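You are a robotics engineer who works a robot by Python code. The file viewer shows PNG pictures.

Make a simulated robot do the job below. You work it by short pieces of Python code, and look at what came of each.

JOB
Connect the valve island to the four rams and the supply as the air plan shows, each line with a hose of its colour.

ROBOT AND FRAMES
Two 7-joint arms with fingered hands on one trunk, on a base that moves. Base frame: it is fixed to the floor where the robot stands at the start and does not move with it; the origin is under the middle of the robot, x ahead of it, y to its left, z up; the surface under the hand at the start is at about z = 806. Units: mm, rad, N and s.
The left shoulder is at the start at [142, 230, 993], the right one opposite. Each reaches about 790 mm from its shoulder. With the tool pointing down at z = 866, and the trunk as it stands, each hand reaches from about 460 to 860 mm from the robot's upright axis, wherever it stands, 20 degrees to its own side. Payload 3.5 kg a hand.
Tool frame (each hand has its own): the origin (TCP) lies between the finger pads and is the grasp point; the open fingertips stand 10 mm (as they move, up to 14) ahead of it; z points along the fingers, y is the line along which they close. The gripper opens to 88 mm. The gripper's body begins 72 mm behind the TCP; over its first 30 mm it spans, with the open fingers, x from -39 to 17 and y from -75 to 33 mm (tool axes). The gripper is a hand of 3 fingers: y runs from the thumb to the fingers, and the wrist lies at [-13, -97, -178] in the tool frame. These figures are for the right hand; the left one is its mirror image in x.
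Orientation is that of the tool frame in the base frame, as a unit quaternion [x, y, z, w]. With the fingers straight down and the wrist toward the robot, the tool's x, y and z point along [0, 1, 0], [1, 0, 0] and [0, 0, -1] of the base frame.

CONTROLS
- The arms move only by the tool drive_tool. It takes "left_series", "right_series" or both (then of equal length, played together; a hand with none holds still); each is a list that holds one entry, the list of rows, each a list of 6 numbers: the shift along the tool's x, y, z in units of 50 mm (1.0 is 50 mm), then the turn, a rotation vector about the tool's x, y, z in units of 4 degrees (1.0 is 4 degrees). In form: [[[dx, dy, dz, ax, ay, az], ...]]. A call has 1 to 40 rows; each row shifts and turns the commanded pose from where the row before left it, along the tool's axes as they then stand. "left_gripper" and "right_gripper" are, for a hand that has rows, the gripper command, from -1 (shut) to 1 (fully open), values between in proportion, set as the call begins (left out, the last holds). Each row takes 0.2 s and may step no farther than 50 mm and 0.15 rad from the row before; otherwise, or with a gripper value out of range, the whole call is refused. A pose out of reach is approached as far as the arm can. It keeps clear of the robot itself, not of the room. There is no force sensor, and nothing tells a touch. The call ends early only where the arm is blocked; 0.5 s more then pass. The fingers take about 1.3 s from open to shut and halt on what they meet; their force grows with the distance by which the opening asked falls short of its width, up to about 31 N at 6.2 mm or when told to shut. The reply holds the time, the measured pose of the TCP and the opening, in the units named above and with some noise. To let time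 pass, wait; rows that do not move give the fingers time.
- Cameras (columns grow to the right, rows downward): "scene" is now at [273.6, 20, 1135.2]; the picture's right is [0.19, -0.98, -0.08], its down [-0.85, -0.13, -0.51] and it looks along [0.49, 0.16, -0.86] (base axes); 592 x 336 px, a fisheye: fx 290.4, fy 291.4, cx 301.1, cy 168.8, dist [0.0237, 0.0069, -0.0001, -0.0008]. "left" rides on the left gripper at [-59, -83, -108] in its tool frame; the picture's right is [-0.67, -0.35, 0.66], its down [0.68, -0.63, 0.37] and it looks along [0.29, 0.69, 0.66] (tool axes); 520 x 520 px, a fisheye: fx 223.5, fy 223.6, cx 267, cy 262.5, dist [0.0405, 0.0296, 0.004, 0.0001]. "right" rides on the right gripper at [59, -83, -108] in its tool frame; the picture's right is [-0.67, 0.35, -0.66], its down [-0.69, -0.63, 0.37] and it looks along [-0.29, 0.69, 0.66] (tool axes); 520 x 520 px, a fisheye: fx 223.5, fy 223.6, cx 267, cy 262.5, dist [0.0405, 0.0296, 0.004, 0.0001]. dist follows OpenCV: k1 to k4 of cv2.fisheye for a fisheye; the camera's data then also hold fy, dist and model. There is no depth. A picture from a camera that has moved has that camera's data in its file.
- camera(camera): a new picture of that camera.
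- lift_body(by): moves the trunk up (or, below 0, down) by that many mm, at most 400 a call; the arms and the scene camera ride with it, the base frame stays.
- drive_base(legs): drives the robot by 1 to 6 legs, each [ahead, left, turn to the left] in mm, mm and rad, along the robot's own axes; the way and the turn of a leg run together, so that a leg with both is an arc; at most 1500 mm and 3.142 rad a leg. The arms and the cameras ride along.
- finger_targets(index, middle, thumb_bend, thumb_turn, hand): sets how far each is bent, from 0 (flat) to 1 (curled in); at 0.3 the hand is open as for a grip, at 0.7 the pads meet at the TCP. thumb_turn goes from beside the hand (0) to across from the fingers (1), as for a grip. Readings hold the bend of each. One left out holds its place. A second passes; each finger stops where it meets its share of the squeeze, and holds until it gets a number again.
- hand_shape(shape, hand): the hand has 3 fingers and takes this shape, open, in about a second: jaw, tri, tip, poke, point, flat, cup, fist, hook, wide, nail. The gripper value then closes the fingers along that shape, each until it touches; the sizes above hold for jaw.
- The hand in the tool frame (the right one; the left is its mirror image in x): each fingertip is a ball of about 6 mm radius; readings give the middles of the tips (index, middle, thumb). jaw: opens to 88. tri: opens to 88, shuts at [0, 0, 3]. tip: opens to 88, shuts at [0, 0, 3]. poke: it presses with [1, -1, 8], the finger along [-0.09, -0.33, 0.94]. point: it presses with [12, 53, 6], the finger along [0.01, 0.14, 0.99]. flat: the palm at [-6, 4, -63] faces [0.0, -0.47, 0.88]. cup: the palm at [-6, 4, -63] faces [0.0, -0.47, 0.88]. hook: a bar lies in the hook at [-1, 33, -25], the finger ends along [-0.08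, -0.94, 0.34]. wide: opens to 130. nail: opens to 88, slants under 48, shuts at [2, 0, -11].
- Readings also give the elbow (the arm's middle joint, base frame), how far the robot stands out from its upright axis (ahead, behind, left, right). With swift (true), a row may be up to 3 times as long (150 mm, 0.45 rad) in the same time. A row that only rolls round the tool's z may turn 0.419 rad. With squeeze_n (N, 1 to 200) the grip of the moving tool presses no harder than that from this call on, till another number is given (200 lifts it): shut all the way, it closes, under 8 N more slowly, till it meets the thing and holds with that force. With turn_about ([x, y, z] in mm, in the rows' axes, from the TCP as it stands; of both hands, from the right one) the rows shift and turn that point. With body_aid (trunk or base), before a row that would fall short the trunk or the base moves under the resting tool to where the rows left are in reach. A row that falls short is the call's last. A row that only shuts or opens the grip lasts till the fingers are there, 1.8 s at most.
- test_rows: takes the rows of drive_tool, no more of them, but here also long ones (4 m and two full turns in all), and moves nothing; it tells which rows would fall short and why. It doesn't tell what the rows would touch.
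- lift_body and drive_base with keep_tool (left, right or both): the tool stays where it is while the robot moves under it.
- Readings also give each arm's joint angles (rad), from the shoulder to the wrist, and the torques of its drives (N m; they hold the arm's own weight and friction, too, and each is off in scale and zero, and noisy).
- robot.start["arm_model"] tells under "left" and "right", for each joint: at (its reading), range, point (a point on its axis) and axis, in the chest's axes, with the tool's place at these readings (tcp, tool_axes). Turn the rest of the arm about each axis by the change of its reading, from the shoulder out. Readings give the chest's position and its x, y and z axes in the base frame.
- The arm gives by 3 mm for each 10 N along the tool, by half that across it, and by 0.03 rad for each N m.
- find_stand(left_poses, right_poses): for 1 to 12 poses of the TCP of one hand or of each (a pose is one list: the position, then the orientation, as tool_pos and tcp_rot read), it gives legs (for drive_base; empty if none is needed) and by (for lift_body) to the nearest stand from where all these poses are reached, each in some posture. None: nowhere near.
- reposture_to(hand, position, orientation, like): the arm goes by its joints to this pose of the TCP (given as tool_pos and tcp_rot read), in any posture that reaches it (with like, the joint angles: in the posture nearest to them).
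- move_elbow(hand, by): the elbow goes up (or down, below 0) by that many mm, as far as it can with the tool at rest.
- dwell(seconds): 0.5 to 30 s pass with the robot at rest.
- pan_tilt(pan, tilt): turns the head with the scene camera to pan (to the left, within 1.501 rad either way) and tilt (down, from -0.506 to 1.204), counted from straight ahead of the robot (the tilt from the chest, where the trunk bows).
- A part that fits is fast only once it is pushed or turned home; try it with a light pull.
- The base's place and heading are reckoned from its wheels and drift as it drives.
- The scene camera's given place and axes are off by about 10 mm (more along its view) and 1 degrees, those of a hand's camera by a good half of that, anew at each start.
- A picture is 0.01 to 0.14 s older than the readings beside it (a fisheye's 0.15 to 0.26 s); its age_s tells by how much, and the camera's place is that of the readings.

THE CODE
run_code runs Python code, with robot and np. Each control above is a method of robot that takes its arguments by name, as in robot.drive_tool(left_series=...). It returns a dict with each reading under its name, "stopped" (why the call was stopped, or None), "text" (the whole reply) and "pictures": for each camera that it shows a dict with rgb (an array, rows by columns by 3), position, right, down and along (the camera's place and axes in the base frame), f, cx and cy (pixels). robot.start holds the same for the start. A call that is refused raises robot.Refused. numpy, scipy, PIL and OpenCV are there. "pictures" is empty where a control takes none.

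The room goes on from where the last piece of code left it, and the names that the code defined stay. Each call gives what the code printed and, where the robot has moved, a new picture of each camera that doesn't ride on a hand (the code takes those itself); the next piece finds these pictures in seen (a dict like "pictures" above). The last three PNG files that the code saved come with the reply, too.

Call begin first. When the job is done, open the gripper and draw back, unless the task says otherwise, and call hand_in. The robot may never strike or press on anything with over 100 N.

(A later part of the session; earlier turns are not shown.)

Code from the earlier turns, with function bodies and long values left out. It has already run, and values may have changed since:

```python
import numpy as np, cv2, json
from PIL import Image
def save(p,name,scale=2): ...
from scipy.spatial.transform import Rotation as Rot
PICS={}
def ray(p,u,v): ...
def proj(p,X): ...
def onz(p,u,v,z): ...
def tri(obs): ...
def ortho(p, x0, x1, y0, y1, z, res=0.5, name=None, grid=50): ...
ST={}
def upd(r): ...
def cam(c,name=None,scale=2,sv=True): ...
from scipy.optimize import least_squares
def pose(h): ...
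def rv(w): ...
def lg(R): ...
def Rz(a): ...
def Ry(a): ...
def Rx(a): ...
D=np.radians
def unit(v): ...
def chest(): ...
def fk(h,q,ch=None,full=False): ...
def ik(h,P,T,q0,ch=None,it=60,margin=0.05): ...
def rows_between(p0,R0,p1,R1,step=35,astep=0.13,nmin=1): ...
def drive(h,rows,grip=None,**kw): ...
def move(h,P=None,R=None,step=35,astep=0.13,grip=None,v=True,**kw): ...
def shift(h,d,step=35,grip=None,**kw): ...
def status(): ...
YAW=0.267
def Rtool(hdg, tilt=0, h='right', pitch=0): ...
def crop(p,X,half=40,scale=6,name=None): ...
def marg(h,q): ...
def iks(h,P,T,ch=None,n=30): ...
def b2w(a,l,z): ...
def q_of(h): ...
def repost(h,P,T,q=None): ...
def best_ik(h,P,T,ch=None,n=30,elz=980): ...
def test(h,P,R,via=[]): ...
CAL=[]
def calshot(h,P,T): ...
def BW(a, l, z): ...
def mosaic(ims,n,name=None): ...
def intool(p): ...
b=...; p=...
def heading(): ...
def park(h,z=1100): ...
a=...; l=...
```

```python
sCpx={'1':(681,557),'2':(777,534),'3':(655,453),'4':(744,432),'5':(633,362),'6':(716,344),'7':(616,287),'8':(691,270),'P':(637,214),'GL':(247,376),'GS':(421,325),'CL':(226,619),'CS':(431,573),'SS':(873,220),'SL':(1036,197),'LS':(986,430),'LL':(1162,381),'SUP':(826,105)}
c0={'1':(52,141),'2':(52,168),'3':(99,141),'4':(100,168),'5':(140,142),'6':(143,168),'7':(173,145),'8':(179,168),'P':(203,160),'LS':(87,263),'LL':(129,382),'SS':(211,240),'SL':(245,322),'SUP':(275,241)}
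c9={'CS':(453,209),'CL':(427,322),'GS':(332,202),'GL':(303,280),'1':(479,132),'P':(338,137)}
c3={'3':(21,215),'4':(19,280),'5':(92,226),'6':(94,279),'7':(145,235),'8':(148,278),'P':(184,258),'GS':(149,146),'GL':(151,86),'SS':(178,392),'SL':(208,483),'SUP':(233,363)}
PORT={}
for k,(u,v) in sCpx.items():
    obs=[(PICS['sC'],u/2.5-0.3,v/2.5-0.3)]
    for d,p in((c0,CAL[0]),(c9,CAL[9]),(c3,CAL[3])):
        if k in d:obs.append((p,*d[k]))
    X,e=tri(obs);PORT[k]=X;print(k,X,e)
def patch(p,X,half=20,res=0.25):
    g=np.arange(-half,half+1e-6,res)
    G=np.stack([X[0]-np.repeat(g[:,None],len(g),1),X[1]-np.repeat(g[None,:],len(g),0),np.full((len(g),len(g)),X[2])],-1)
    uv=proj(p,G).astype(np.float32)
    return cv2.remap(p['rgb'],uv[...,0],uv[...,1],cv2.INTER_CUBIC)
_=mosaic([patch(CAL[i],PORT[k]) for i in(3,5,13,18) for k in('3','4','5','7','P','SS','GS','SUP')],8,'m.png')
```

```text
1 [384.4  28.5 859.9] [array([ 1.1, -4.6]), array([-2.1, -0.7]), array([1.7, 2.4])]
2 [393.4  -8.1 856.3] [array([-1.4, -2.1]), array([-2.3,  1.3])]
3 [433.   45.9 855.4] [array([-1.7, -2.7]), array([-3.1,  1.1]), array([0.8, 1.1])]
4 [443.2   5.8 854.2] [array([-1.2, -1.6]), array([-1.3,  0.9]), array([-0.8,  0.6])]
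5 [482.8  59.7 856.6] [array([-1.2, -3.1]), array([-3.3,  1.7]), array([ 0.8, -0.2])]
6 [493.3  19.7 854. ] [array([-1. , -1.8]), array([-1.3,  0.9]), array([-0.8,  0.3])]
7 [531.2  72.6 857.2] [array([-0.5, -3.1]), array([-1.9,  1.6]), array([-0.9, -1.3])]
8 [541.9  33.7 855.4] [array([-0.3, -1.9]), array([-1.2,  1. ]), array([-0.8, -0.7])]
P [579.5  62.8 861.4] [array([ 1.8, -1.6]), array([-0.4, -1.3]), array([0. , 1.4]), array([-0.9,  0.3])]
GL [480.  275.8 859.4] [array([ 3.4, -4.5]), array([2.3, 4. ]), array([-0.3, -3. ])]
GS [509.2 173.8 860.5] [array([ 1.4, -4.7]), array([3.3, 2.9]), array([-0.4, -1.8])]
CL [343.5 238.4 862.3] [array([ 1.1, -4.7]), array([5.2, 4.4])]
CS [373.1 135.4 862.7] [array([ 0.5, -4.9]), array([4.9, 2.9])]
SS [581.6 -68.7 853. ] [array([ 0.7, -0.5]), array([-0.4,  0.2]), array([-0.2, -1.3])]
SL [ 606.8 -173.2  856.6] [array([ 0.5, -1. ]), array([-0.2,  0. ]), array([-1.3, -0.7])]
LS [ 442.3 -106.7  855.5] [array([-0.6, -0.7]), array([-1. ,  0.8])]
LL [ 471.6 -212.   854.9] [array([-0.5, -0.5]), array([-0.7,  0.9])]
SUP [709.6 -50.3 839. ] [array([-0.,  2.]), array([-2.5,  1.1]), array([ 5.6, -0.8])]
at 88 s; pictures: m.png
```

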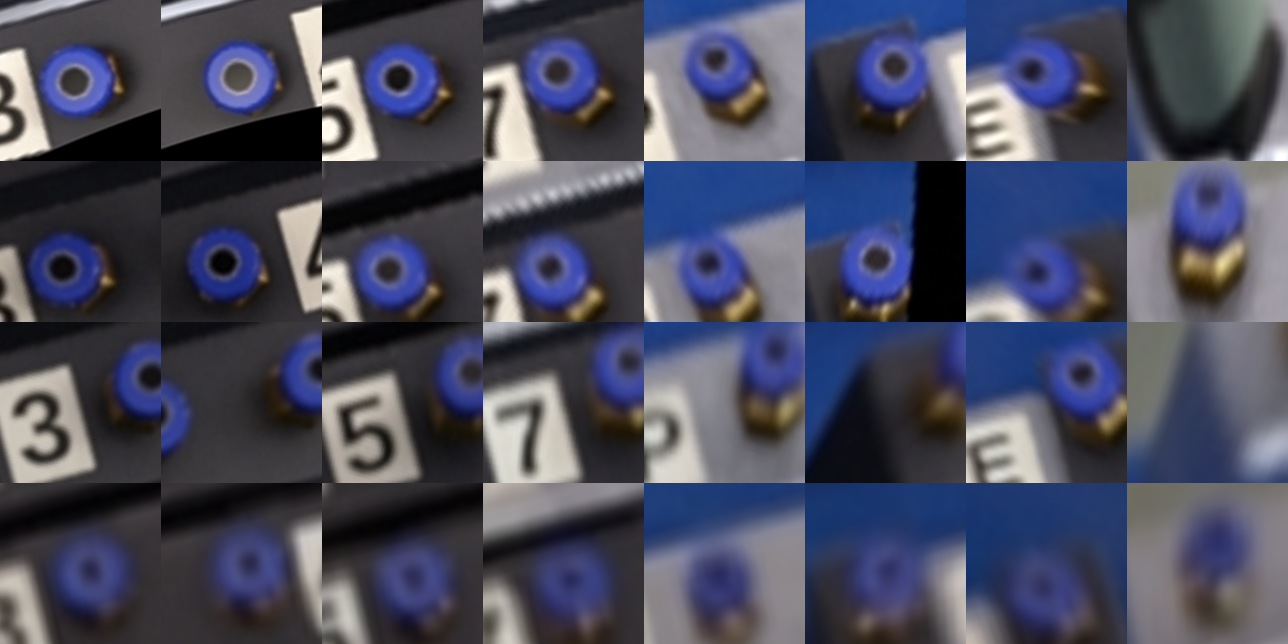

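```python
def findport(p,X,search=8,res=0.25):
    uv=proj(p,X)
    H,W=p['rgb'].shape[:2]
    if not(4<uv[0]<W-4 and 4<uv[1]<H-4):return None
    if p['cam']!='scene' and np.hypot(uv[0]-p['cx'],uv[1]-p['cy'])>262:return None
    half=search+8
    im=patch(p,X,half,res).astype(np.float32)
    b=im[...,2]-0.5*(im[...,0]+im[...,1])
    g=np.arange(-8,8+1e-6,res);r=np.hypot(*np.meshgrid(g,g))
    ring=((r>4.4)&(r<6.6)).astype(np.float32);ring/=ring.sum()
    disc=(r<4.0).astype(np.float32);disc/=disc.sum()
    m1=cv2.matchTemplate(b,ring,cv2.TM_CCORR);m2=cv2.matchTemplate(b*b,ring,cv2.TM_CCORR);m0=cv2.matchTemplate(b,disc,cv2.TM_CCORR)
    sd=np.sqrt(np.maximum(m2-m1*m1,0))
    s=cv2.GaussianBlur(m1-m0-0.7*sd,(0,0),1.0)
    i,j=np.unravel_index(s.argmax(),s.shape)
    if i in(0,s.shape[0]-1) or j in(0,s.shape[1]-1):return None
    di=0.5*(s[i-1,j]-s[i+1,j])/(s[i-1,j]-2*s[i,j]+s[i+1,j]);dj=0.5*(s[i,j-1]-s[i,j+1])/(s[i,j-1]-2*s[i,j]+s[i,j+1])
    Y=np.array([X[0]-((i+di)*res-search),X[1]-((j+dj)*res-search),X[2]])
    return proj(p,Y),float(s[i,j]),Y
def camR(p):
    u,s,vt=np.linalg.svd(np.stack([p['right'],p['down'],p['along']],1));return u@vt
NOM={}
for h in('left','right'):
    L=[intool(p) for p in CAL if p['cam']==h]
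    NOM[h]=(np.mean([a for a,b in L],0),Rot.from_matrix([b for a,b in L]).mean().as_matrix())
    print(h,NOM[h][0])
CORR={h:np.zeros(6) for h in('left','right','scene')}
def withpose(p,pos,R):
    q=dict(p);q['position']=pos;q['right'],q['down'],q['along']=R.T;return q
def rawtool(p):
    h=p['cam'];R=camR(p)
    return np.array(p['st'][h+'_tool_pos']),R@NOM[h][1].T
def fixed(p,c=None):
    h=p['cam'];c=CORR[h] if c is None else c
    R=camR(p)
    if h=='scene': return withpose(p,p['position']+R@c[:3],R@rv(c[3:]/1000))
    P,T=rawtool(p)
    return withpose(p,P+T@(NOM[h][0]+c[:3]),R@rv(c[3:]/1000))
PORT['SUP']=np.array([700,-48,850.])
keys=list(PORT)
def detect_all(search,thr):
    O=[]
    for i,p in enumerate(CAL):
        f=fixed(p)
        for k in keys:
            r=findport(f,PORT[k],search)
            if r and r[1]>(thr if p['cam']!='scene' else 1.0):O.append((i,k,r[0],r[1]))
    return O
def ba(O,fs=1.0,perpose=False):
    n=len(CAL)
    x0=np.r_[CORR['left'],CORR['right'],CORR['scene'],np.ravel([PORT[k] for k in keys]),np.zeros(6*n if perpose else 0)]
    idx={i:[j for j,o in enumerate(O) if o[0]==i] for i in range(n)}
    def res(x,raw=False):
        C={'left':x[:6],'right':x[6:12],'scene':x[12:18]};PP=x[18:18+3*len(keys)].reshape(-1,3);ex=x[18+3*len(keys):].reshape(-1,6)
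        out=np.zeros((len(O),2))
        for i,js in idx.items():
            if not js:continue
            f=fixed(CAL[i],C[CAL[i]['cam']])
            if perpose:f=withpose(f,f['position']+ex[i,:3],camR(f)@rv(ex[i,3:]/1000))
            out[js]=proj(f,PP[[keys.index(O[j][1]) for j in js]])-np.array([O[j][2] for j in js])
        if raw:return out
        pr=[x[:18]/np.tile([20,20,20,60,60,60],3)]
        if perpose:
            for i in range(n):pr.append(ex[i]*0.25/np.array(([1.5]*3 if CAL[i]['cam']=='scene' else [0.4]*3)+[1.0]*3))
        return np.r_[out.ravel(),np.concatenate(pr)]
    s=least_squares(res,x0,loss='soft_l1' if fs>0.9 else 'cauchy',f_scale=fs,max_nfev=25)
    x=s.x
    CORR['left'],CORR['right'],CORR['scene']=x[:6],x[6:12],x[12:18]
    for j,k in enumerate(keys):PORT[k]=x[18+3*j:21+3*j]
    e=np.linalg.norm(res(x,True),axis=1)
    print('n',len(O),'median',np.median(e),'p90',np.percentile(e,90),CORR)
    return e,x
O=detect_all(22,15);e,x=ba(O,1.0)
O=detect_all(10,15);e,x=ba(O,0.8)
O=detect_all(5,12);e,x=ba(O,0.5,True)
for k in keys:print(k,PORT[k],Rz(-YAW)@(PORT[k]-PORT['1']),sum(o[1]==k for o in O),np.round(np.median([ee for ee,o in zip(e,O) if o[1]==k]),2))
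print(x[18+54:].reshape(-1,6))
```

```text
left [ -59.2  -83.4 -107.7]
right [  58.6  -82.7 -107.4]
n 294 median 1.1914195237066616 p90 4.6362816496511146 {'left': array([-2.4, -9.9,  5. ,  6.7,  1.2,  0.7]), 'right': array([  3. , -11. ,   1.1,   2.9,  10.2,   3.7]), 'scene': array([ 1.2, 16.5, -4.1, 31.4,  5.3,  6.4])}
n 273 median 0.6324338316288304 p90 4.002187344826405 {'left': array([-3.7, -9.3,  4.9,  1.8,  1.3,  2.8]), 'right': array([ 4.4, -9.7,  1.1, -3.7,  8.2, -2.5]), 'scene': array([ 0.3,  8.2,  0.4, 12. ,  8.2,  7.8])}
n 274 median 0.11025046893686988 p90 0.32790026905870484 {'left': array([-3.5, -8.5,  4.5, -0.6,  4.1,  3. ]), 'right': array([  4.5, -10.3,   1.7,  -1.1,  10. ,  -3.4]), 'scene': array([0.8, 3.2, 2.9, 2.1, 8.1, 8.5])}
1 [377.9  24.3 860.1] [0. 0. 0.] 16 0.06
2 [388.4 -14.3 860. ] [ -0.1 -40.   -0. ] 16 0.05
3 [426.2  37.4 860.2] [50.  -0.1  0.1] 20 0.08
4 [436.6  -1.2 860.2] [ 49.9 -40.1   0.1] 20 0.09
5 [474.4  50.4 860.3] [99.9 -0.2  0.3] 22 0.11
6 [484.9  11.9 860.3] [ 99.9 -40.2   0.2] 21 0.1
7 [522.4  63.5 860.6] [149.7  -0.3   0.5] 13 0.11
8 [533.   24.9 860.5] [149.7 -40.3   0.4] 13 0.08
P [575.6  57.2 861. ] [199.3 -20.4   0.9] 11 0.12
GL [476.6 272.9 858.6] [160.8 213.8  -1.5] 12 0.2
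GS [504.6 168.4 858.7] [160.2 105.6  -1.3] 20 0.15
CL [341.4 236.2 857.8] [ 20.7 214.1  -2.3] 12 0.12
CS [369.6 131.9 858.1] [ 20.3 106.   -2. ] 16 0.13
SS [570.4 -74.6 858.8] [ 159.6 -146.2   -1.2] 19 0.25
SL [ 598.9 -178.9  858.3] [ 159.5 -254.3   -1.8] 6 0.11
LS [ 435.4 -111.3  858. ] [  19.7 -146.    -2.1] 15 0.13
LL [ 463.6 -215.7  858.4] [  19.3 -254.1   -1.6] 9 0.13
SUP [690.  -61.6 846. ] [ 278.3 -165.2  -14.1] 13 1.14
[[ 0.6 -0.6  1.  -0.1  0.4  0.1]
 [-0.2 -0.1 -0.1  0.2 -0.6 -0. ]
 [-0.8  0.6  0.2  0.3 -0.4 -0.2]
 [ 0.5  0.4  0.6 -0.1  1.1  0.2]
 [-0.5 -0.2 -1.1  0.6 -0.6  0.1]
 [ 0.1  0.1 -0.1 -0.5  0.3 -0.1]
 [ 0.9  0.3 -0.6 -0.5  0.5  0.2]
 [ 0.  -1.4  0.2 -0.  -0.2  0. ]
 [-0.2 -0.1 -0.8  0.  -0.2 -0.3]
 [ 0.2  0.3 -0.6 -0.4 -0.4  0.9]
 [-0.1 -0.5  0.7  1.3  0.1  0.1]
 [-0.1  0.2  0.7 -0.5 -0.6 -1. ]
 [-0.6  0.  -0.5  1.   1.   0.7]
 [-0.2 -0.1  0.2 -1.1  0.2 -1.1]
 [ 0.6  0.2  0.1  0.3 -0.2  1.4]
 [ 0.4  0.2 -0.  -1.1 -0.4 -0.1]
 [-0.1 -0.3  1.1  0.1 -0.4 -1. ]
 [-0.3 -0.2 -0.4  0.4  1.   0.2]
 [ 0.2  0.  -0.  -0.2 -0.1 -0.1]
 [ 0.7 -0.6 -1.   0.   0.1  0.3]
 [-0.2  0.8  0.4  0.1 -0.2 -0.3]
 [-0.1  0.2 -0.6 -0.2  0.2 -0.2]
 [ 0.1  0.2  0.7  0.3  0.2  0.4]
 [ 0.2 -0.1 -0.1 -0.  -0.1 -0.1]]
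at 88 s; pictures: none, as the robot has not moved
```

```python
best=[]
for z in np.arange(838,866,2.):
    X=onz(fixed(CAL[0]),275,241,z);obs=[]
    for p in CAL[:18]:
        f=fixed(p);r=findport(f,X,5)
        if r and r[1]>10:obs.append((f,*r[0]))
    if len(obs)>2:
        Y,e=tri(obs);print(z,len(obs),Y,np.round(np.linalg.norm(e,axis=1),1))
ims=[]
for p in(CAL[0],CAL[9]):
    f=fixed(p);h=p['cam'];P,T=rawtool(p);im=cv2.resize(p['rgb'],None,fx=3,fy=3,interpolation=cv2.INTER_CUBIC)
    for t in p['st'][h+'_fingertips']:
        X=P+T@np.array(t)
        for ff,c in((f,(0,255,0)),(p,(255,0,0))):
            uv=(proj(ff,X)+0.5)*3-0.5;cv2.circle(im,(int(uv[0]),int(uv[1])),int(3*6*223/np.linalg.norm(X-ff['position'])),c,1)
    ims.append(im[600:1250,500:1100])
_=mosaic(ims,2,'m.png')
```

```text
at 88 s; pictures: m.png
```

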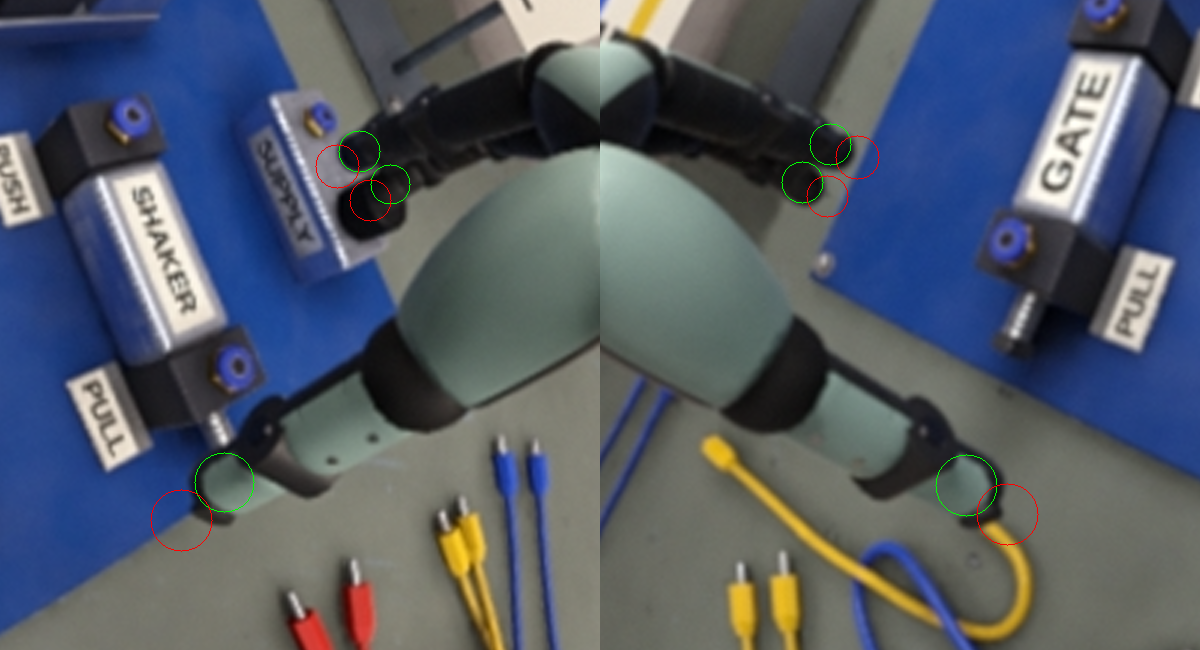

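```python
X,e=tri([(fixed(CAL[0]),273,238.7),(fixed(CAL[4]),218,415),(fixed(CAL[5]),146,477),(fixed(CAL[6]),321,473),(fixed(CAL[7]),369,352)]);print(X,e)
obs=[];ims=[]
for p in CAL[:18]:
    f=fixed(p);r=findport(f,X,5)
    if r:print(r[1],r[2]);
    if r and r[1]>4:obs.append((f,*r[0]))
    ims.append(patch(f,X))
Y,e=tri(obs);print(Y,e);PORT['SUP']=Y
mosaic(ims,9,'m.png')
for sh in('tip','tri','nail','jaw'):
    upd(robot.hand_shape(shape=sh,hand='right'))
    for g in(-0.3,-0.68,-1):
        drive('right',[[0]*6],g);print(sh,g,ST['right_grip_width'],ST['right_bend'],ST['right_fingertips'])
        if g==-0.68: PICS[sh]=cam('right')
mosaic([crop(PICS[s],(290,290),90,2.5) for s in('tip','tri','nail','jaw')],4,'m2.png');
```

```text
[677.3 -58.  846.7] [array([-7.3,  1.1]), array([-6.4, -4. ]), array([15.9, 13.4]), array([ 5.3, -3.4]), array([-3.6,  6.5])]
-0.8711711764335632 [673.7 -56.2 846.7]
-0.41019243001937866 [672.9 -53.8 846.7]
-1.294925570487976 [673.6 -56.6 846.7]
0.13777406513690948 [675.7 -55.7 846.7]
Traceback (most recent call last):
  File "code18", line 9, in <module>
    Y,e=tri(obs);print(Y,e);PORT['SUP']=Y
        ~~~^^^^^
  File "code3", line 26, in tri
    X=np.linalg.solve(A,b)
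numpy.linalg.LinAlgError: Singular matrix
at 88 s; pictures: none, as the robot has not moved
```

```python
X,e=tri([(fixed(CAL[0]),273,238.7),(fixed(CAL[4]),218,415),(fixed(CAL[6]),321,473),(fixed(CAL[7]),369,352)]);print(X,e)
obs=[];ims=[]
for p in CAL[:18]:
    f=fixed(p);r=findport(f,X,6)
    if r:print(round(r[1]),r[2],end=';')
    if r and r[1]>4:obs.append((f,*r[0]))
    ims.append(patch(f,X))
if len(obs)>1:
    Y,e=tri(obs);print(Y,e);PORT['SUP']=Y
mosaic(ims,9,'m.png')
for sh in('tip','tri','nail','jaw'):
    upd(robot.hand_shape(shape=sh,hand='right'))
    for g in(-0.3,-0.68,-1):
        drive('right',[[0]*6],g);print(sh,g,ST['right_grip_width'],ST['right_bend'],ST['right_fingertips'])
        if g==-0.68: PICS[sh]=cam('right')
mosaic([crop(PICS[s],(290,290),90,2.5) for s in('tip','tri','nail','jaw')],4,'m2.png');
```

```text
[685.5 -58.3 848.9] [array([-2.7,  1.3]), array([-2.6, -2.1]), array([ 9.1, -4.9]), array([-0.9,  3.9])]
17 [684.5 -62.4 848.9];15 [688.6 -63.7 848.9];16 [687.  -62.8 848.9];16 [689.6 -62.7 848.9];16 [686.5 -63.1 848.9];12 [686.8 -58.4 848.9];11 [686.  -61.3 848.9];9 [687.3 -58.1 848.9];6 [686.6 -55.5 848.9];11 [684.7 -56.5 848.9];13 [688.4 -57.2 848.9];10 [686.3 -58.  848.9];12 [684.6 -57.4 848.9];11 [686.  -58.8 848.9];9 [682.5 -57.8 848.9];[691.8 -61.  845.7] [array([1.6, 0.5]), array([-0.2,  0.1]), array([-0.8, -0.8]), array([-0.6, -1.6]), array([ 1.1, -1.7]), array([0. , 1.1]), array([-0.1, -0.5]), array([-0. ,  0.5]), array([0.2, 0.2]), array([ 0.3, -0.5]), array([ 0.9, -0.7]), array([ 0.2, -0.4]), array([-0.4, -0.3]), array([ 0.2, -0.3]), array([-0.4, -1. ])]
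tip -0.3 28.3 [0.56, 0.93, 0.57, 1.0] [[0.0, 21.6, 2.9], [-5.8, -3.4, -39.7], [-0.1, -21.2, 2.1]]
tip -0.68 13.5 [0.69, 0.93, 0.64, 1.0] [[1.0, 8.9, 2.0], [-5.8, -3.4, -39.7], [0.0, -10.1, 2.5]]
tip -1 0.1 [0.72, 0.95, 0.7, 1.0] [[2.3, 0.1, 1.6], [-7.1, -3.1, -41.9], [-4.4, 0.2, 0.9]]
tri -0.3 29.2 [0.55, 0.57, 0.56, 1.0] [[7.9, 22.4, 4.5], [-8.0, 21.1, 3.4], [-0.8, -22.0, 2.8]]
tri -0.68 12.4 [0.63, 0.64, 0.64, 1.0] [[7.1, 12.7, 4.2], [-7.1, 12.0, 2.8], [-0.6, -13.5, 1.8]]
tri -1 0.0 [0.7, 0.72, 0.71, 1.0] [[7.0, 1.6, 2.9], [-8.5, 1.4, 1.2], [-0.1, -1.3, 0.1]]
nail -0.3 31.6 [0.66, 0.93, 0.45, 1.0] [[1.9, 21.4, -10.6], [-7.5, -3.4, -38.6], [0.5, -21.6, -12.3]]
nail -0.68 14.2 [0.72, 0.93, 0.5, 1.0] [[2.0, 12.9, -10.1], [-8.5, -3.2, -39.8], [1.6, -13.5, -10.2]]
nail -1 0.0 [0.76, 0.94, 0.55, 1.0] [[3.4, 3.2, -9.9], [-7.7, -3.3, -40.8], [2.2, -6.3, -11.4]]
jaw -0.3 27.0 [0.6, 0.58, 0.59, 1.0] [[5.5, 17.2, 2.7], [-10.8, 20.4, 2.7], [1.3, -15.6, 2.4]]
jaw -0.68 12.7 [0.64, 0.64, 0.64, 1.0] [[5.1, 12.6, 4.1], [-9.8, 12.6, 3.0], [0.3, -11.6, 2.2]]
jaw -1 0.0 [0.7, 0.71, 0.7, 1.0] [[4.3, 3.0, 2.3], [-8.9, 1.8, 3.3], [0.0, -5.6, 1.6]]
at 108 s; pictures: scene, m.png, m2.png
```

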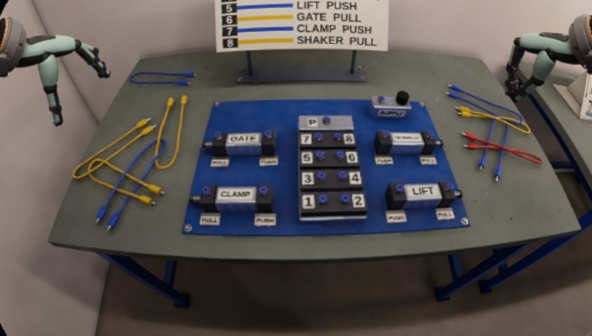

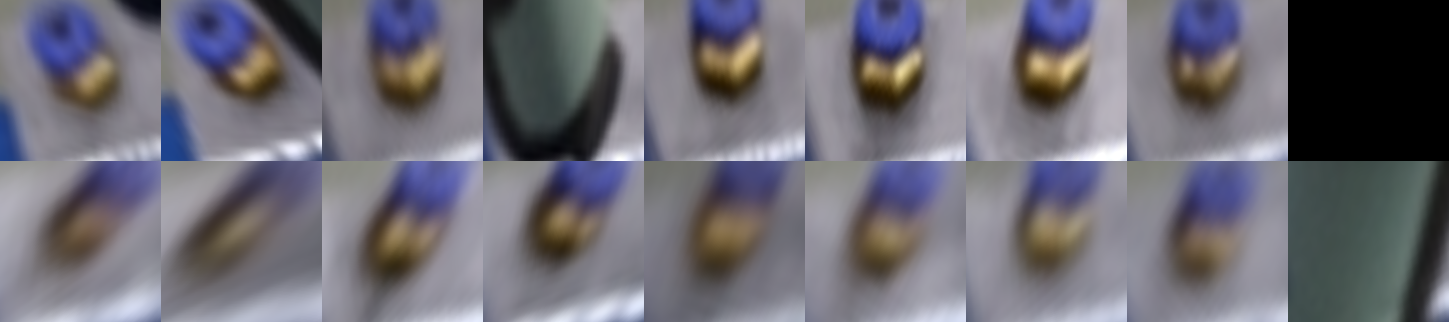

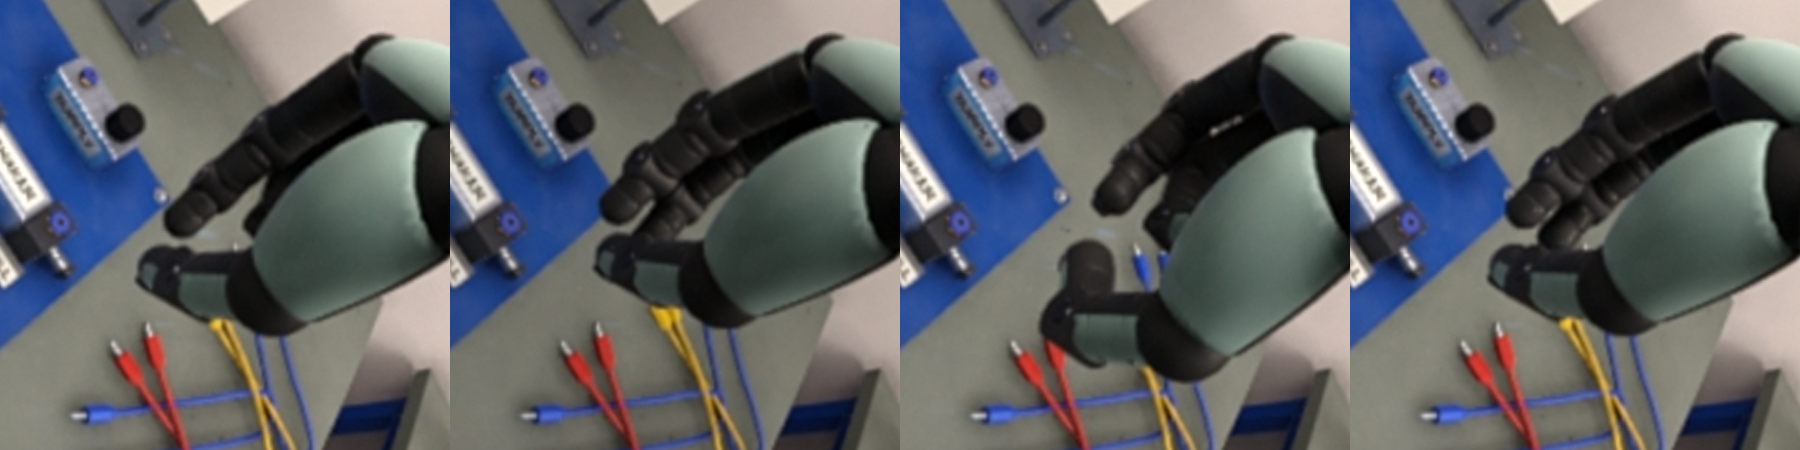

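```python
X=onz(fixed(CAL[0]),273,238.7,861);obs=[]
for p in CAL[:18]:
    f=fixed(p);r=findport(f,X,6)
    if r and r[1]>10:obs.append((f,*r[0]))
Y,e=tri(obs);print(X,Y,e,Rz(-YAW)@(Y-PORT['1']));PORT['SUP']=Y
def view(p,C,up=(0,0,1),half=100,px=600,name=None,marks=[]):
    # pinhole re-projection looking at C; half = half width in mm at C
    C=np.array(C,float);a=C-p['position'];d=np.linalg.norm(a);a/=d
    r=unit(np.cross(a,up));dn=np.cross(a,r)
    g=np.linspace(-half,half,px)
    G=C+g[None,:,None]*r+g[:,None,None]*dn
    uv=proj(p,G).astype(np.float32)
    im=cv2.remap(p['rgb'],uv[...,0],uv[...,1],cv2.INTER_CUBIC)
    def to(X):
        w=np.array(X,float)-p['position'];w=w*d/(w@a)
        return np.array([(w@r+half),(w@dn+half)])/(2*half)*(px-1)
    def fr(u,v): return proj(p,C+(u/(px-1)*2*half-half)*r+(v/(px-1)*2*half-half)*dn)
    for m in marks:
        m=np.array(m,float)
        if m.ndim==1:
            u=to(m);cv2.drawMarker(im,(int(round(u[0])),int(round(u[1]))),(0,255,0),cv2.MARKER_CROSS,9,1)
        else:
            cv2.polylines(im,[np.int32(np.round([to(x)*16 for x in m]))],False,(0,255,0),1,cv2.LINE_AA,4)
    if name:Image.fromarray(im).save(name)
    view.fr=fr;view.to=to
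    return im
upd(robot.hand_shape(shape='tip',hand='right'))
Tq=Rtool(heading()+D(0),D(50))
move('right',b2w(540,-40,1050),Tq,grip=-0.5)
move('left',b2w(600,200,1000),Rtool(heading()-D(30),0,'left'))
P,T=pose('right');s=fixed(cam('scene'));l=fixed(cam('left'));status()
ln=[P+np.array([0,0,-7])+Rz(heading())@np.array([0,t,0]) for t in(40,-120)]
mosaic([view(s,P+T@[0,0,-40],half=110,px=700,marks=[P]),view(l,P+T@[0,0,-40],half=110,px=700,marks=[P,ln])],2,'m.png');
```

```text
Traceback (most recent call last):
  File "code20", line 6, in <module>
    Y,e=tri(obs);print(X,Y,e,Rz(-YAW)@(Y-PORT['1']));PORT['SUP']=Y
        ~~~^^^^^
  File "code3", line 26, in tri
    X=np.linalg.solve(A,b)
numpy.linalg.LinAlgError: Singular matrix
at 108 s; pictures: none, as the robot has not moved
```

```python
for z in(852,855,858,861):
    X=onz(fixed(CAL[0]),273.3,238.3,z);obs=[];sc=[]
    for p in CAL[:18]:
        f=fixed(p);r=findport(f,X,4)
        if r and r[1]>0:obs.append((f,*r[0]));sc.append(round(r[1]))
    if len(obs)>2:
        Y,e=tri(obs);print(X,Y,sc,np.linalg.norm(e,axis=1),Rz(-YAW)@(Y-PORT['1']))
X=onz(fixed(CAL[0]),273.3,238.3,857)
mosaic([patch(fixed(p),X) for p in CAL[:16]],8,'m0.png')
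def view(p,C,up=(0,0,1),half=100,px=600,name=None,marks=[]):
    C=np.array(C,float);a=C-p['position'];d=np.linalg.norm(a);a/=d
    r=unit(np.cross(a,up));dn=np.cross(a,r)
    g=np.linspace(-half,half,px)
    G=C+g[None,:,None]*r+g[:,None,None]*dn
    uv=proj(p,G).astype(np.float32)
    im=cv2.remap(p['rgb'],uv[...,0],uv[...,1],cv2.INTER_CUBIC)
    def to(X):
        w=np.array(X,float)-p['position'];w=w*d/(w@a)
        return np.array([(w@r+half),(w@dn+half)])/(2*half)*(px-1)
    def fr(u,v): return proj(p,C+(u/(px-1)*2*half-half)*r+(v/(px-1)*2*half-half)*dn)
    for m in marks:
        m=np.array(m,float)
        if m.ndim==1:
            u=to(m);cv2.drawMarker(im,(int(round(u[0])),int(round(u[1]))),(0,255,0),cv2.MARKER_CROSS,9,1)
        else:
            cv2.polylines(im,[np.int32(np.round([to(x)*16 for x in m]))],False,(0,255,0),1,cv2.LINE_AA,4)
    if name:Image.fromarray(im).save(name)
    view.fr=fr;view.to=to
    return im
upd(robot.hand_shape(shape='tip',hand='right'))
Tq=Rtool(heading()+D(0),D(50))
move('right',b2w(540,-40,1050),Tq,grip=-0.5)
move('left',b2w(600,200,1000),Rtool(heading()-D(30),0,'left'))
P,T=pose('right');s=fixed(cam('scene'));l=fixed(cam('left'));status()
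ln=[P+np.array([0,0,-7])+Rz(heading())@np.array([0,t,0]) for t in(40,-120)]
mosaic([view(s,P+T@[0,0,-40],half=110,px=700,marks=[P]),view(l,P+T@[0,0,-40],half=110,px=700,marks=[P,ln])],2,'m.png');
```

```text
right at [ 477.6   53.3 1051. ] err [-1.3 -0.2  1. ] ang 0.3
left at [476.5 304.1 998.1] err [ 1.3  3.3 -1.9] ang 0.6
clock 112.7; robot x, y, heading [-53.2, -46.7, 0.26]; chest position [-27.9, -39.8, 1118.0]; trunk travel left (down, up) [-195.0, 260.0]; stands out [667.0, 249.0, 510.0, 494.0]; 
left [476.5, 304.1, 998.1] [0.794, 0.608, -0.004, -0.003] w 87.8 q [1.531, 1.203, -1.138, 1.649, 1.815, -1.201, 0.646] el [122.1, 462.3, 1156.2]
right [478.6, 51.9, 1049.4] [0.554, 0.718, 0.258, -0.333] w 23.1 q [1.155, 0.948, -0.642, 2.021, 1.37, -1.183, 1.871] el [356.9, -372.6, 1047.9]
at 113 s; pictures: scene, m0.png, m.png
```

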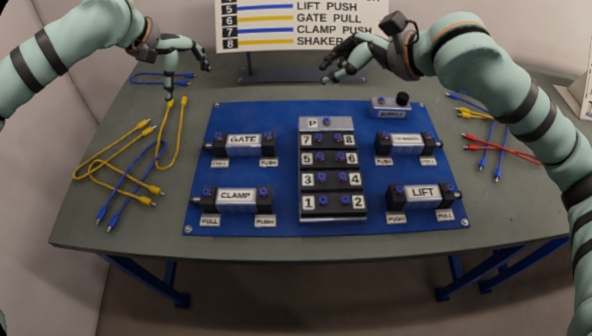

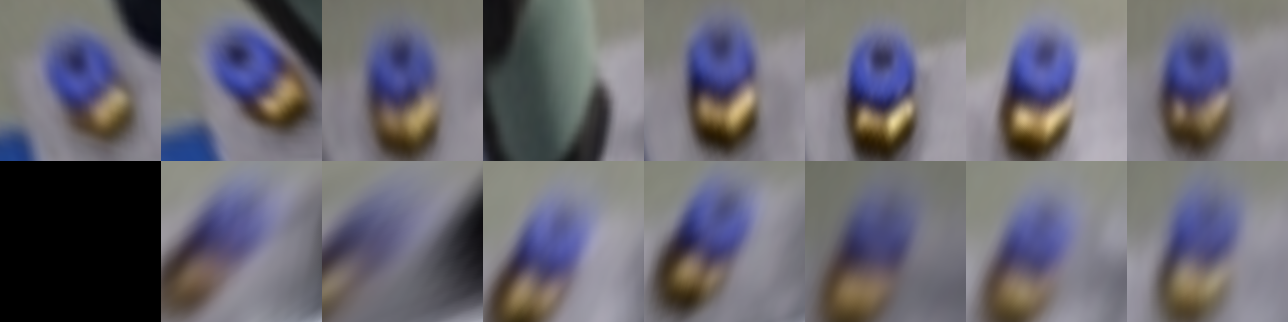

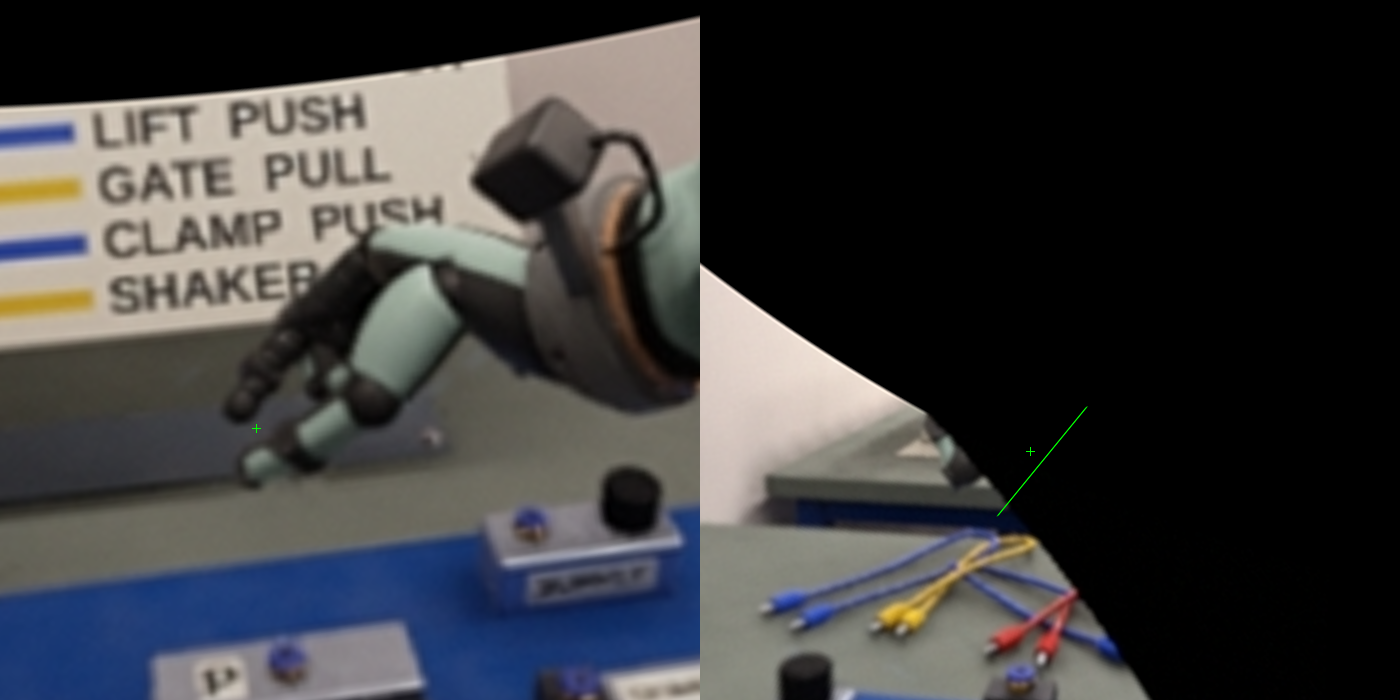

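```python
X=X+np.array([6.7,1,0]);obs=[]
for p in CAL[:18]:
    f=fixed(p);r=findport(f,X,3)
    if r and r[1]>3:obs.append((f,*r[0]))
Y,e=tri(obs);print(X,Y,np.linalg.norm(e,axis=1),Rz(-YAW)@(Y-PORT['1']));PORT['SUP']=Y
park('left')
upd(robot.pan_tilt(pan=0,tilt=0.5))
s=fixed(cam('scene'));Pq=b2w(480,0,1150);y=unit(Pq-s['position']);print(s['position'],y)
el=np.arcsin(-y[2])
Tq=Rtool(heading(),D(20),'right',el)
print(Tq[:,1])
move('right',Pq,Tq)
P,T=pose('right');s=fixed(cam('scene'))
al=D(50);up=np.array([np.sin(al),0,-np.cos(al)]);a=np.array([np.cos(al),0,np.sin(al)]);c=np.array([0,0,2.5])
ln=[P+T@(c-7*up+t*a) for t in(40,-160)]
view(s,P+T@[0,0,-40],up=T@up,half=110,px=900,marks=[P+T@c,ln],name='m.png');
```

```text
[690.7 -58.4 857. ] [690.4 -58.6 856.3] [0.1 0.2] [ 279.5 -162.4   -3.8]
[ 129.8    1.3 1319.6] [ 0.8  0.2 -0.5]
[ 0.8  0.2 -0.5]
right at [ 410.3   75.2 1150.9] err [-0.4 -1.5  0.9] ang 0.4
at 119 s; pictures: scene, m.png
```

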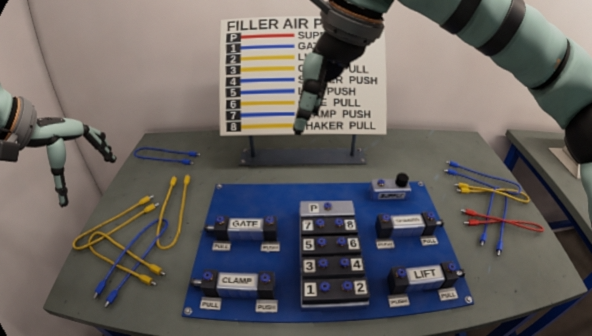

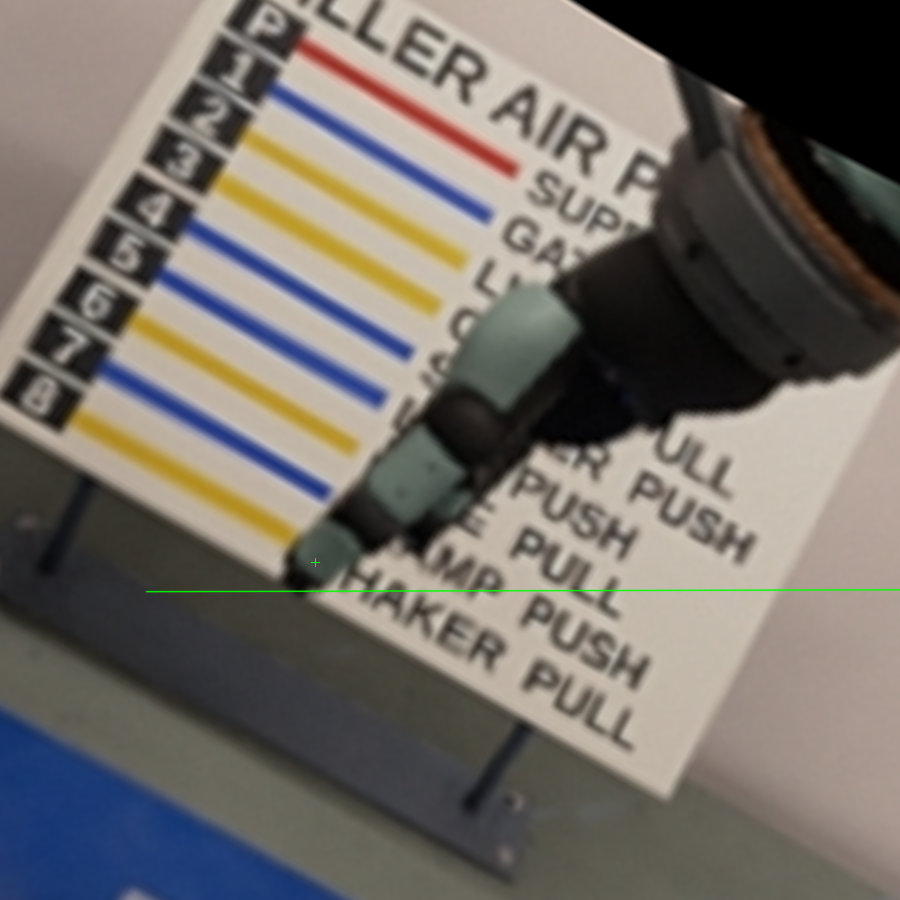

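```python
DIM=dict(Ls=14.,rs=3.,Lh=22.,Rh=8.,Lc=8.,rc=4.)
def frame(a,roll=0,ref=(0,0,1)):
    a=unit(a);e1=unit(np.cross(ref,a));e2=np.cross(a,e1)
    return a,e1*np.cos(roll)+e2*np.sin(roll),-e1*np.sin(roll)+e2*np.cos(roll)
def plug_edges(C,O,a,e1,e2,dim=None,parts='shc'):
    # O = centre of the sleeve's front face; returns visible 3D segments with weights
    d=dim or DIM;S=[]
    v=C-O;vp=v-(v@a)*a;dist=np.linalg.norm(vp);n=vp/dist;t=np.cross(a,n);front=v@a>0
    def sil(r):
        c=r/dist;s=np.sqrt(1-c*c);return r*(c*n+s*t),r*(c*n-s*t)
    if 's' in parts:
        u0=1.0 if front else min(d['Ls']-2,d['Rh']*abs(v@a)/dist)
        for w in sil(d['rs']):S.append((O+w+a*u0,O+w+a*(d['Ls']-0.8),1.0))
        sg=-1 if front else 1
        pts=[O+a*d['Ls']+(d['rs']-0.3)*(np.cos(x)*t+sg*np.sin(x)*n) for x in np.linspace(0.3,np.pi-0.3,4)]
        for i in range(3):S.append((pts[i],pts[i+1],1.0))
    if 'h' in parts:
        V=[d['Rh']*(np.cos(k*np.pi/3)*e1+np.sin(k*np.pi/3)*e2) for k in range(6)]
        vis=[(V[k]+V[(k+1)%6])@(vp-V[k])>0 for k in range(6)]
        for k in range(6):
            if vis[k]!=vis[k-1]:S.append((O+V[k],O+V[k]-a*d['Lh'],1.0))
            elif vis[k]:S.append((O+V[k],O+V[k]-a*d['Lh'],0.3))
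            if vis[k]!=front:S.append((O+V[k],O+V[(k+1)%6],0.6 if front else 1.0))
            elif vis[k]:S.append((O+V[k],O+V[(k+1)%6],0.5))
    if 'c' in parts:
        for w1,w2 in zip(sil(d['Rh']*0.92),sil(d['rc'])):S.append((O+w1-a*d['Lh'],O+w2-a*(d['Lh']+d['Lc']),0.7))
    return S
from scipy.ndimage import map_coordinates
from scipy.optimize import minimize
def lab(p,sig):
    c=p.setdefault('cache',{})
    if sig not in c:
        L=cv2.cvtColor(p['rgb'].astype(np.float32)/255,cv2.COLOR_RGB2Lab)
        c[sig]=cv2.GaussianBlur(L,(0,0),sig) if sig>0 else L
    return c[sig]
def bil(I,uv):
    x=np.clip(uv[:,0],0,I.shape[1]-1.001);y=np.clip(uv[:,1],0,I.shape[0]-1.001);i=y.astype(int);j=x.astype(int);fy=(y-i)[:,None];fx=(x-j)[:,None]
    return I[i,j]*(1-fx)*(1-fy)+I[i,j+1]*fx*(1-fy)+I[i+1,j]*(1-fx)*fy+I[i+1,j+1]*fx*fy
def edge_score(p,S,sig,mask=None,n=8):
    A=np.array([s[0] for s in S]);B=np.array([s[1] for s in S]);W=np.array([s[2] for s in S])
    a=proj(p,A);b=proj(p,B);t=b-a;L=np.linalg.norm(t,axis=1)+1e-6;nn=np.stack([-t[:,1],t[:,0]],1)/L[:,None]
    f=(np.arange(n)+0.5)/n
    pts=(a[:,None]+t[:,None]*f[None,:,None]).reshape(-1,2);N=np.repeat(nn,n,0);w=np.repeat(W*L/n,n)
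    I=lab(p,sig);h=max(0.7,sig)
    g=np.linalg.norm(bil(I,pts+N*h)-bil(I,pts-N*h),axis=1)
    g=g/(1+g/60)
    if mask is not None:w=w*bil(mask[...,None],pts)[:,0]
    return (g*w).sum()/np.sum(W*L)
def segs(S): return [np.array([s[0],s[1]]) for s in S]
R2=fixed(PICS['r2']);R3=fixed(PICS['r3'])
tip,e=tri([(R2,394/2,861/2),(R3,223/2,600/2)]);print(tip,e)
end,e=tri([(R2,494/2,826/2),(R3,352/2,612/2)]);print(end,e,np.linalg.norm(tip-end))
a0=unit(tip-end);yaw0=np.arctan2(a0[1],a0[0])
def dirv(yaw,el=0):return np.array([np.cos(yaw)*np.cos(el),np.sin(yaw)*np.cos(el),np.sin(el)])
def mk(x):
    d=dict(DIM);d.update(Ls=x[6],rs=x[7],Lh=x[8],Rh=x[9]);return x[:3],frame(dirv(x[3]/20,x[4]/20),x[5]/8),d
x=np.r_[tip-14*a0,yaw0*20,0,0,14,3,22,8]
for sig in(1.5,0.8,0):
    def f(x):
        O,F,d=mk(x);return -sum(edge_score(p,plug_edges(p['position'],O,*F,d),sig) for p in(R2,R3))
    x=minimize(f,x,method='Nelder-Mead',options=dict(initial_simplex=np.vstack([x,x+np.eye(10)*0.8]),maxfev=1500,xatol=0.02,fatol=0.01)).x;print(x,f(x))
O,F,d=mk(x)
mosaic([view(p,O-8*F[0],half=32,marks=segs(plug_edges(p['position'],O,*F,d))) for p in(R2,R3)],2,'m.png');
```

```text
[ 555.8 -381.3  785.5] [array([4.3, 0.8]), array([-4.8, -3. ])]
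[ 597.4 -392.8  801.6] [array([4.1, 1.5]), array([-4.1, -3.4])] 46.06209610394775
[ 574.9 -389.2  781.2   55.7    2.     6.6    4.1    1.7   25.9    9.3] -31.28909382278382
[ 574.6 -389.2  781.4   55.8    2.8    6.5    6.2    1.4   24.9    9.4] -23.92543016910853
[ 574.8 -389.3  781.4   56.1    2.5    6.6    6.3    1.2   24.4    9.3] -23.92010213702425
at 119 s; pictures: m.png
```

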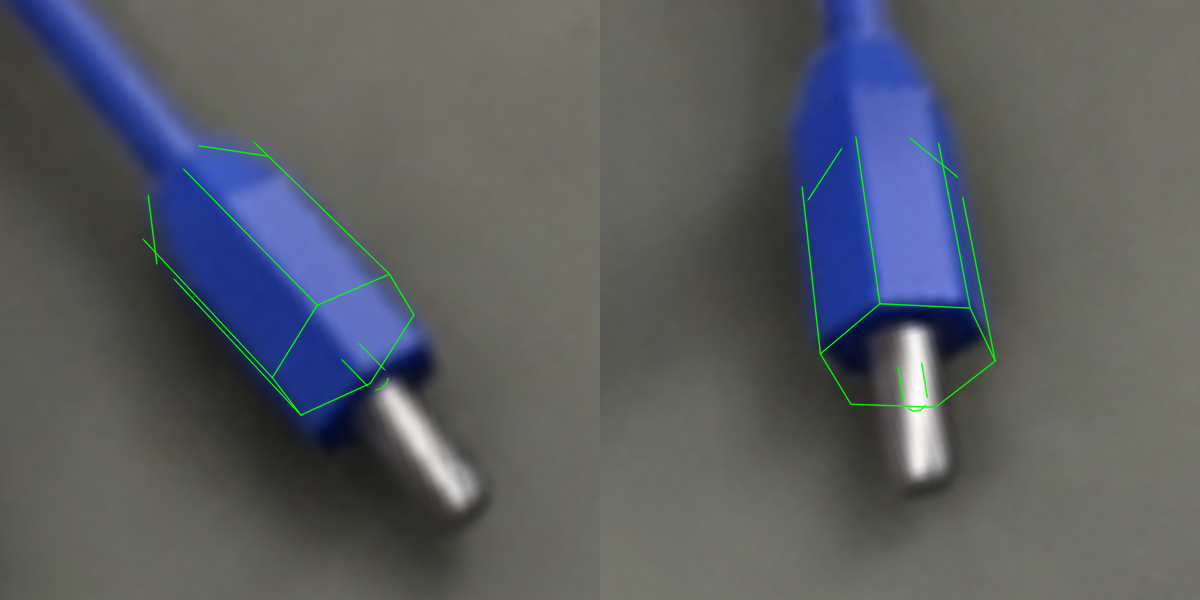

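```python
def shot(h,w=0.5):
    if w: upd(robot.dwell(seconds=w))
    return fixed(cam(h))
upd(robot.pan_tilt(pan=-0.3,tilt=0.7))
move('right',[560,-250,1050],Rtool(YAW,0),v=False)
V=[]
for P,hd,t,pt in(([640,-340,860],10,0,-25),([690,-360,860],10,-15,-25),([650,-420,860],40,-25,-10),([630,-290,860],0,30,-10)):
    move('right',P,Rtool(YAW+D(hd),D(t),'right',D(pt)),v=False);V.append(shot('right'))
mosaic([ortho(p,520,720,-440,-240,813,0.3,grid=20) for p in V],2,'m.png');
```

```text
at 132 s; pictures: scene, m.png
```

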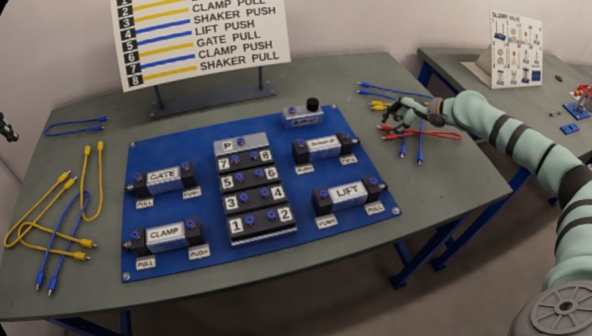

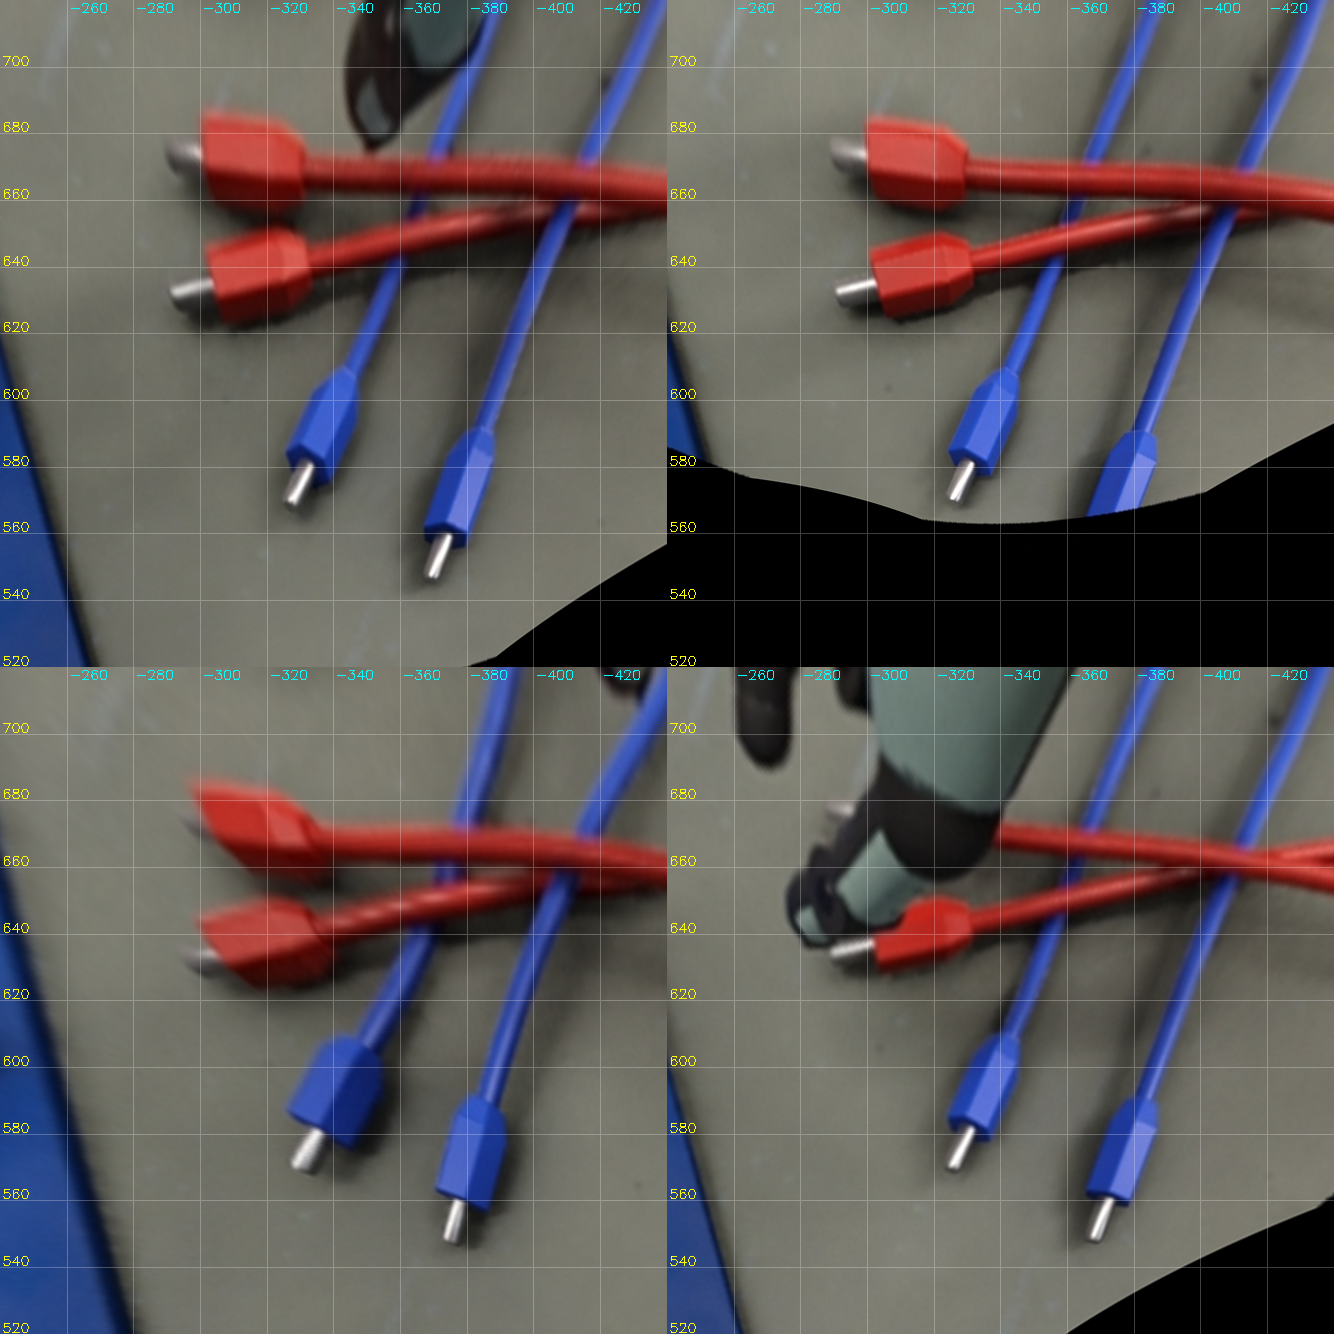

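```python
def nm(f,x,s,n=1200):
    return minimize(f,x,method='Nelder-Mead',options=dict(initial_simplex=np.vstack([x,x+np.eye(len(x))*s]),maxfev=n,xatol=0.02,fatol=0.005)).x
ims=[]
for O0,yaw0,VV in(([560,-373,811],D(162),[V[0],V[2],V[3]]),([580,-332,811],D(157),V)):
    best=None
    for roll in(0,0.3,-0.3):
        x=np.r_[O0,yaw0*20,0,roll*8,13,2.7,22,7]
        for sig in(1.2,0.6):
            def f(x):
                O,F,d=mk(x);return -sum(edge_score(p,plug_edges(p['position'],O,*F,d),sig) for p in VV)
            x=nm(f,x,0.8,700)
        print(x,f(x))
        if best is None or f(x)<f(best):best=x
    O,F,d=mk(best)
    ims+=[view(p,O-8*F[0],half=30,px=450,marks=segs(plug_edges(p['position'],O,*F,d))) for p in VV]
mosaic(ims,4,'m.png');
```

```text
[ 562.2 -374.7  808.1   56.3   -1.2   -1.8   12.5    1.6   23.6    7.7] -41.86727504123229
[ 562.2 -374.7  808.1   56.3   -1.2    6.6   12.5    1.7   23.6    7.7] -41.867472632120865
[ 562.1 -374.7  808.2   56.4   -1.1   -1.8   12.5    1.6   23.7    7.7] -41.854651493517736
[ 583.1 -331.1  808.9   54.8    1.6   -2.4   12.8    1.4   23.9    7.8] -53.26295000324618
[ 583.1 -331.1  809.    54.8    1.7    6.    12.8    1.4   23.9    7.7] -53.27549202610636
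[ 583.1 -331.1  809.    54.8    1.7   -2.4   12.8    1.4   23.9    7.7] -53.27887371464357
at 132 s; pictures: m.png
```

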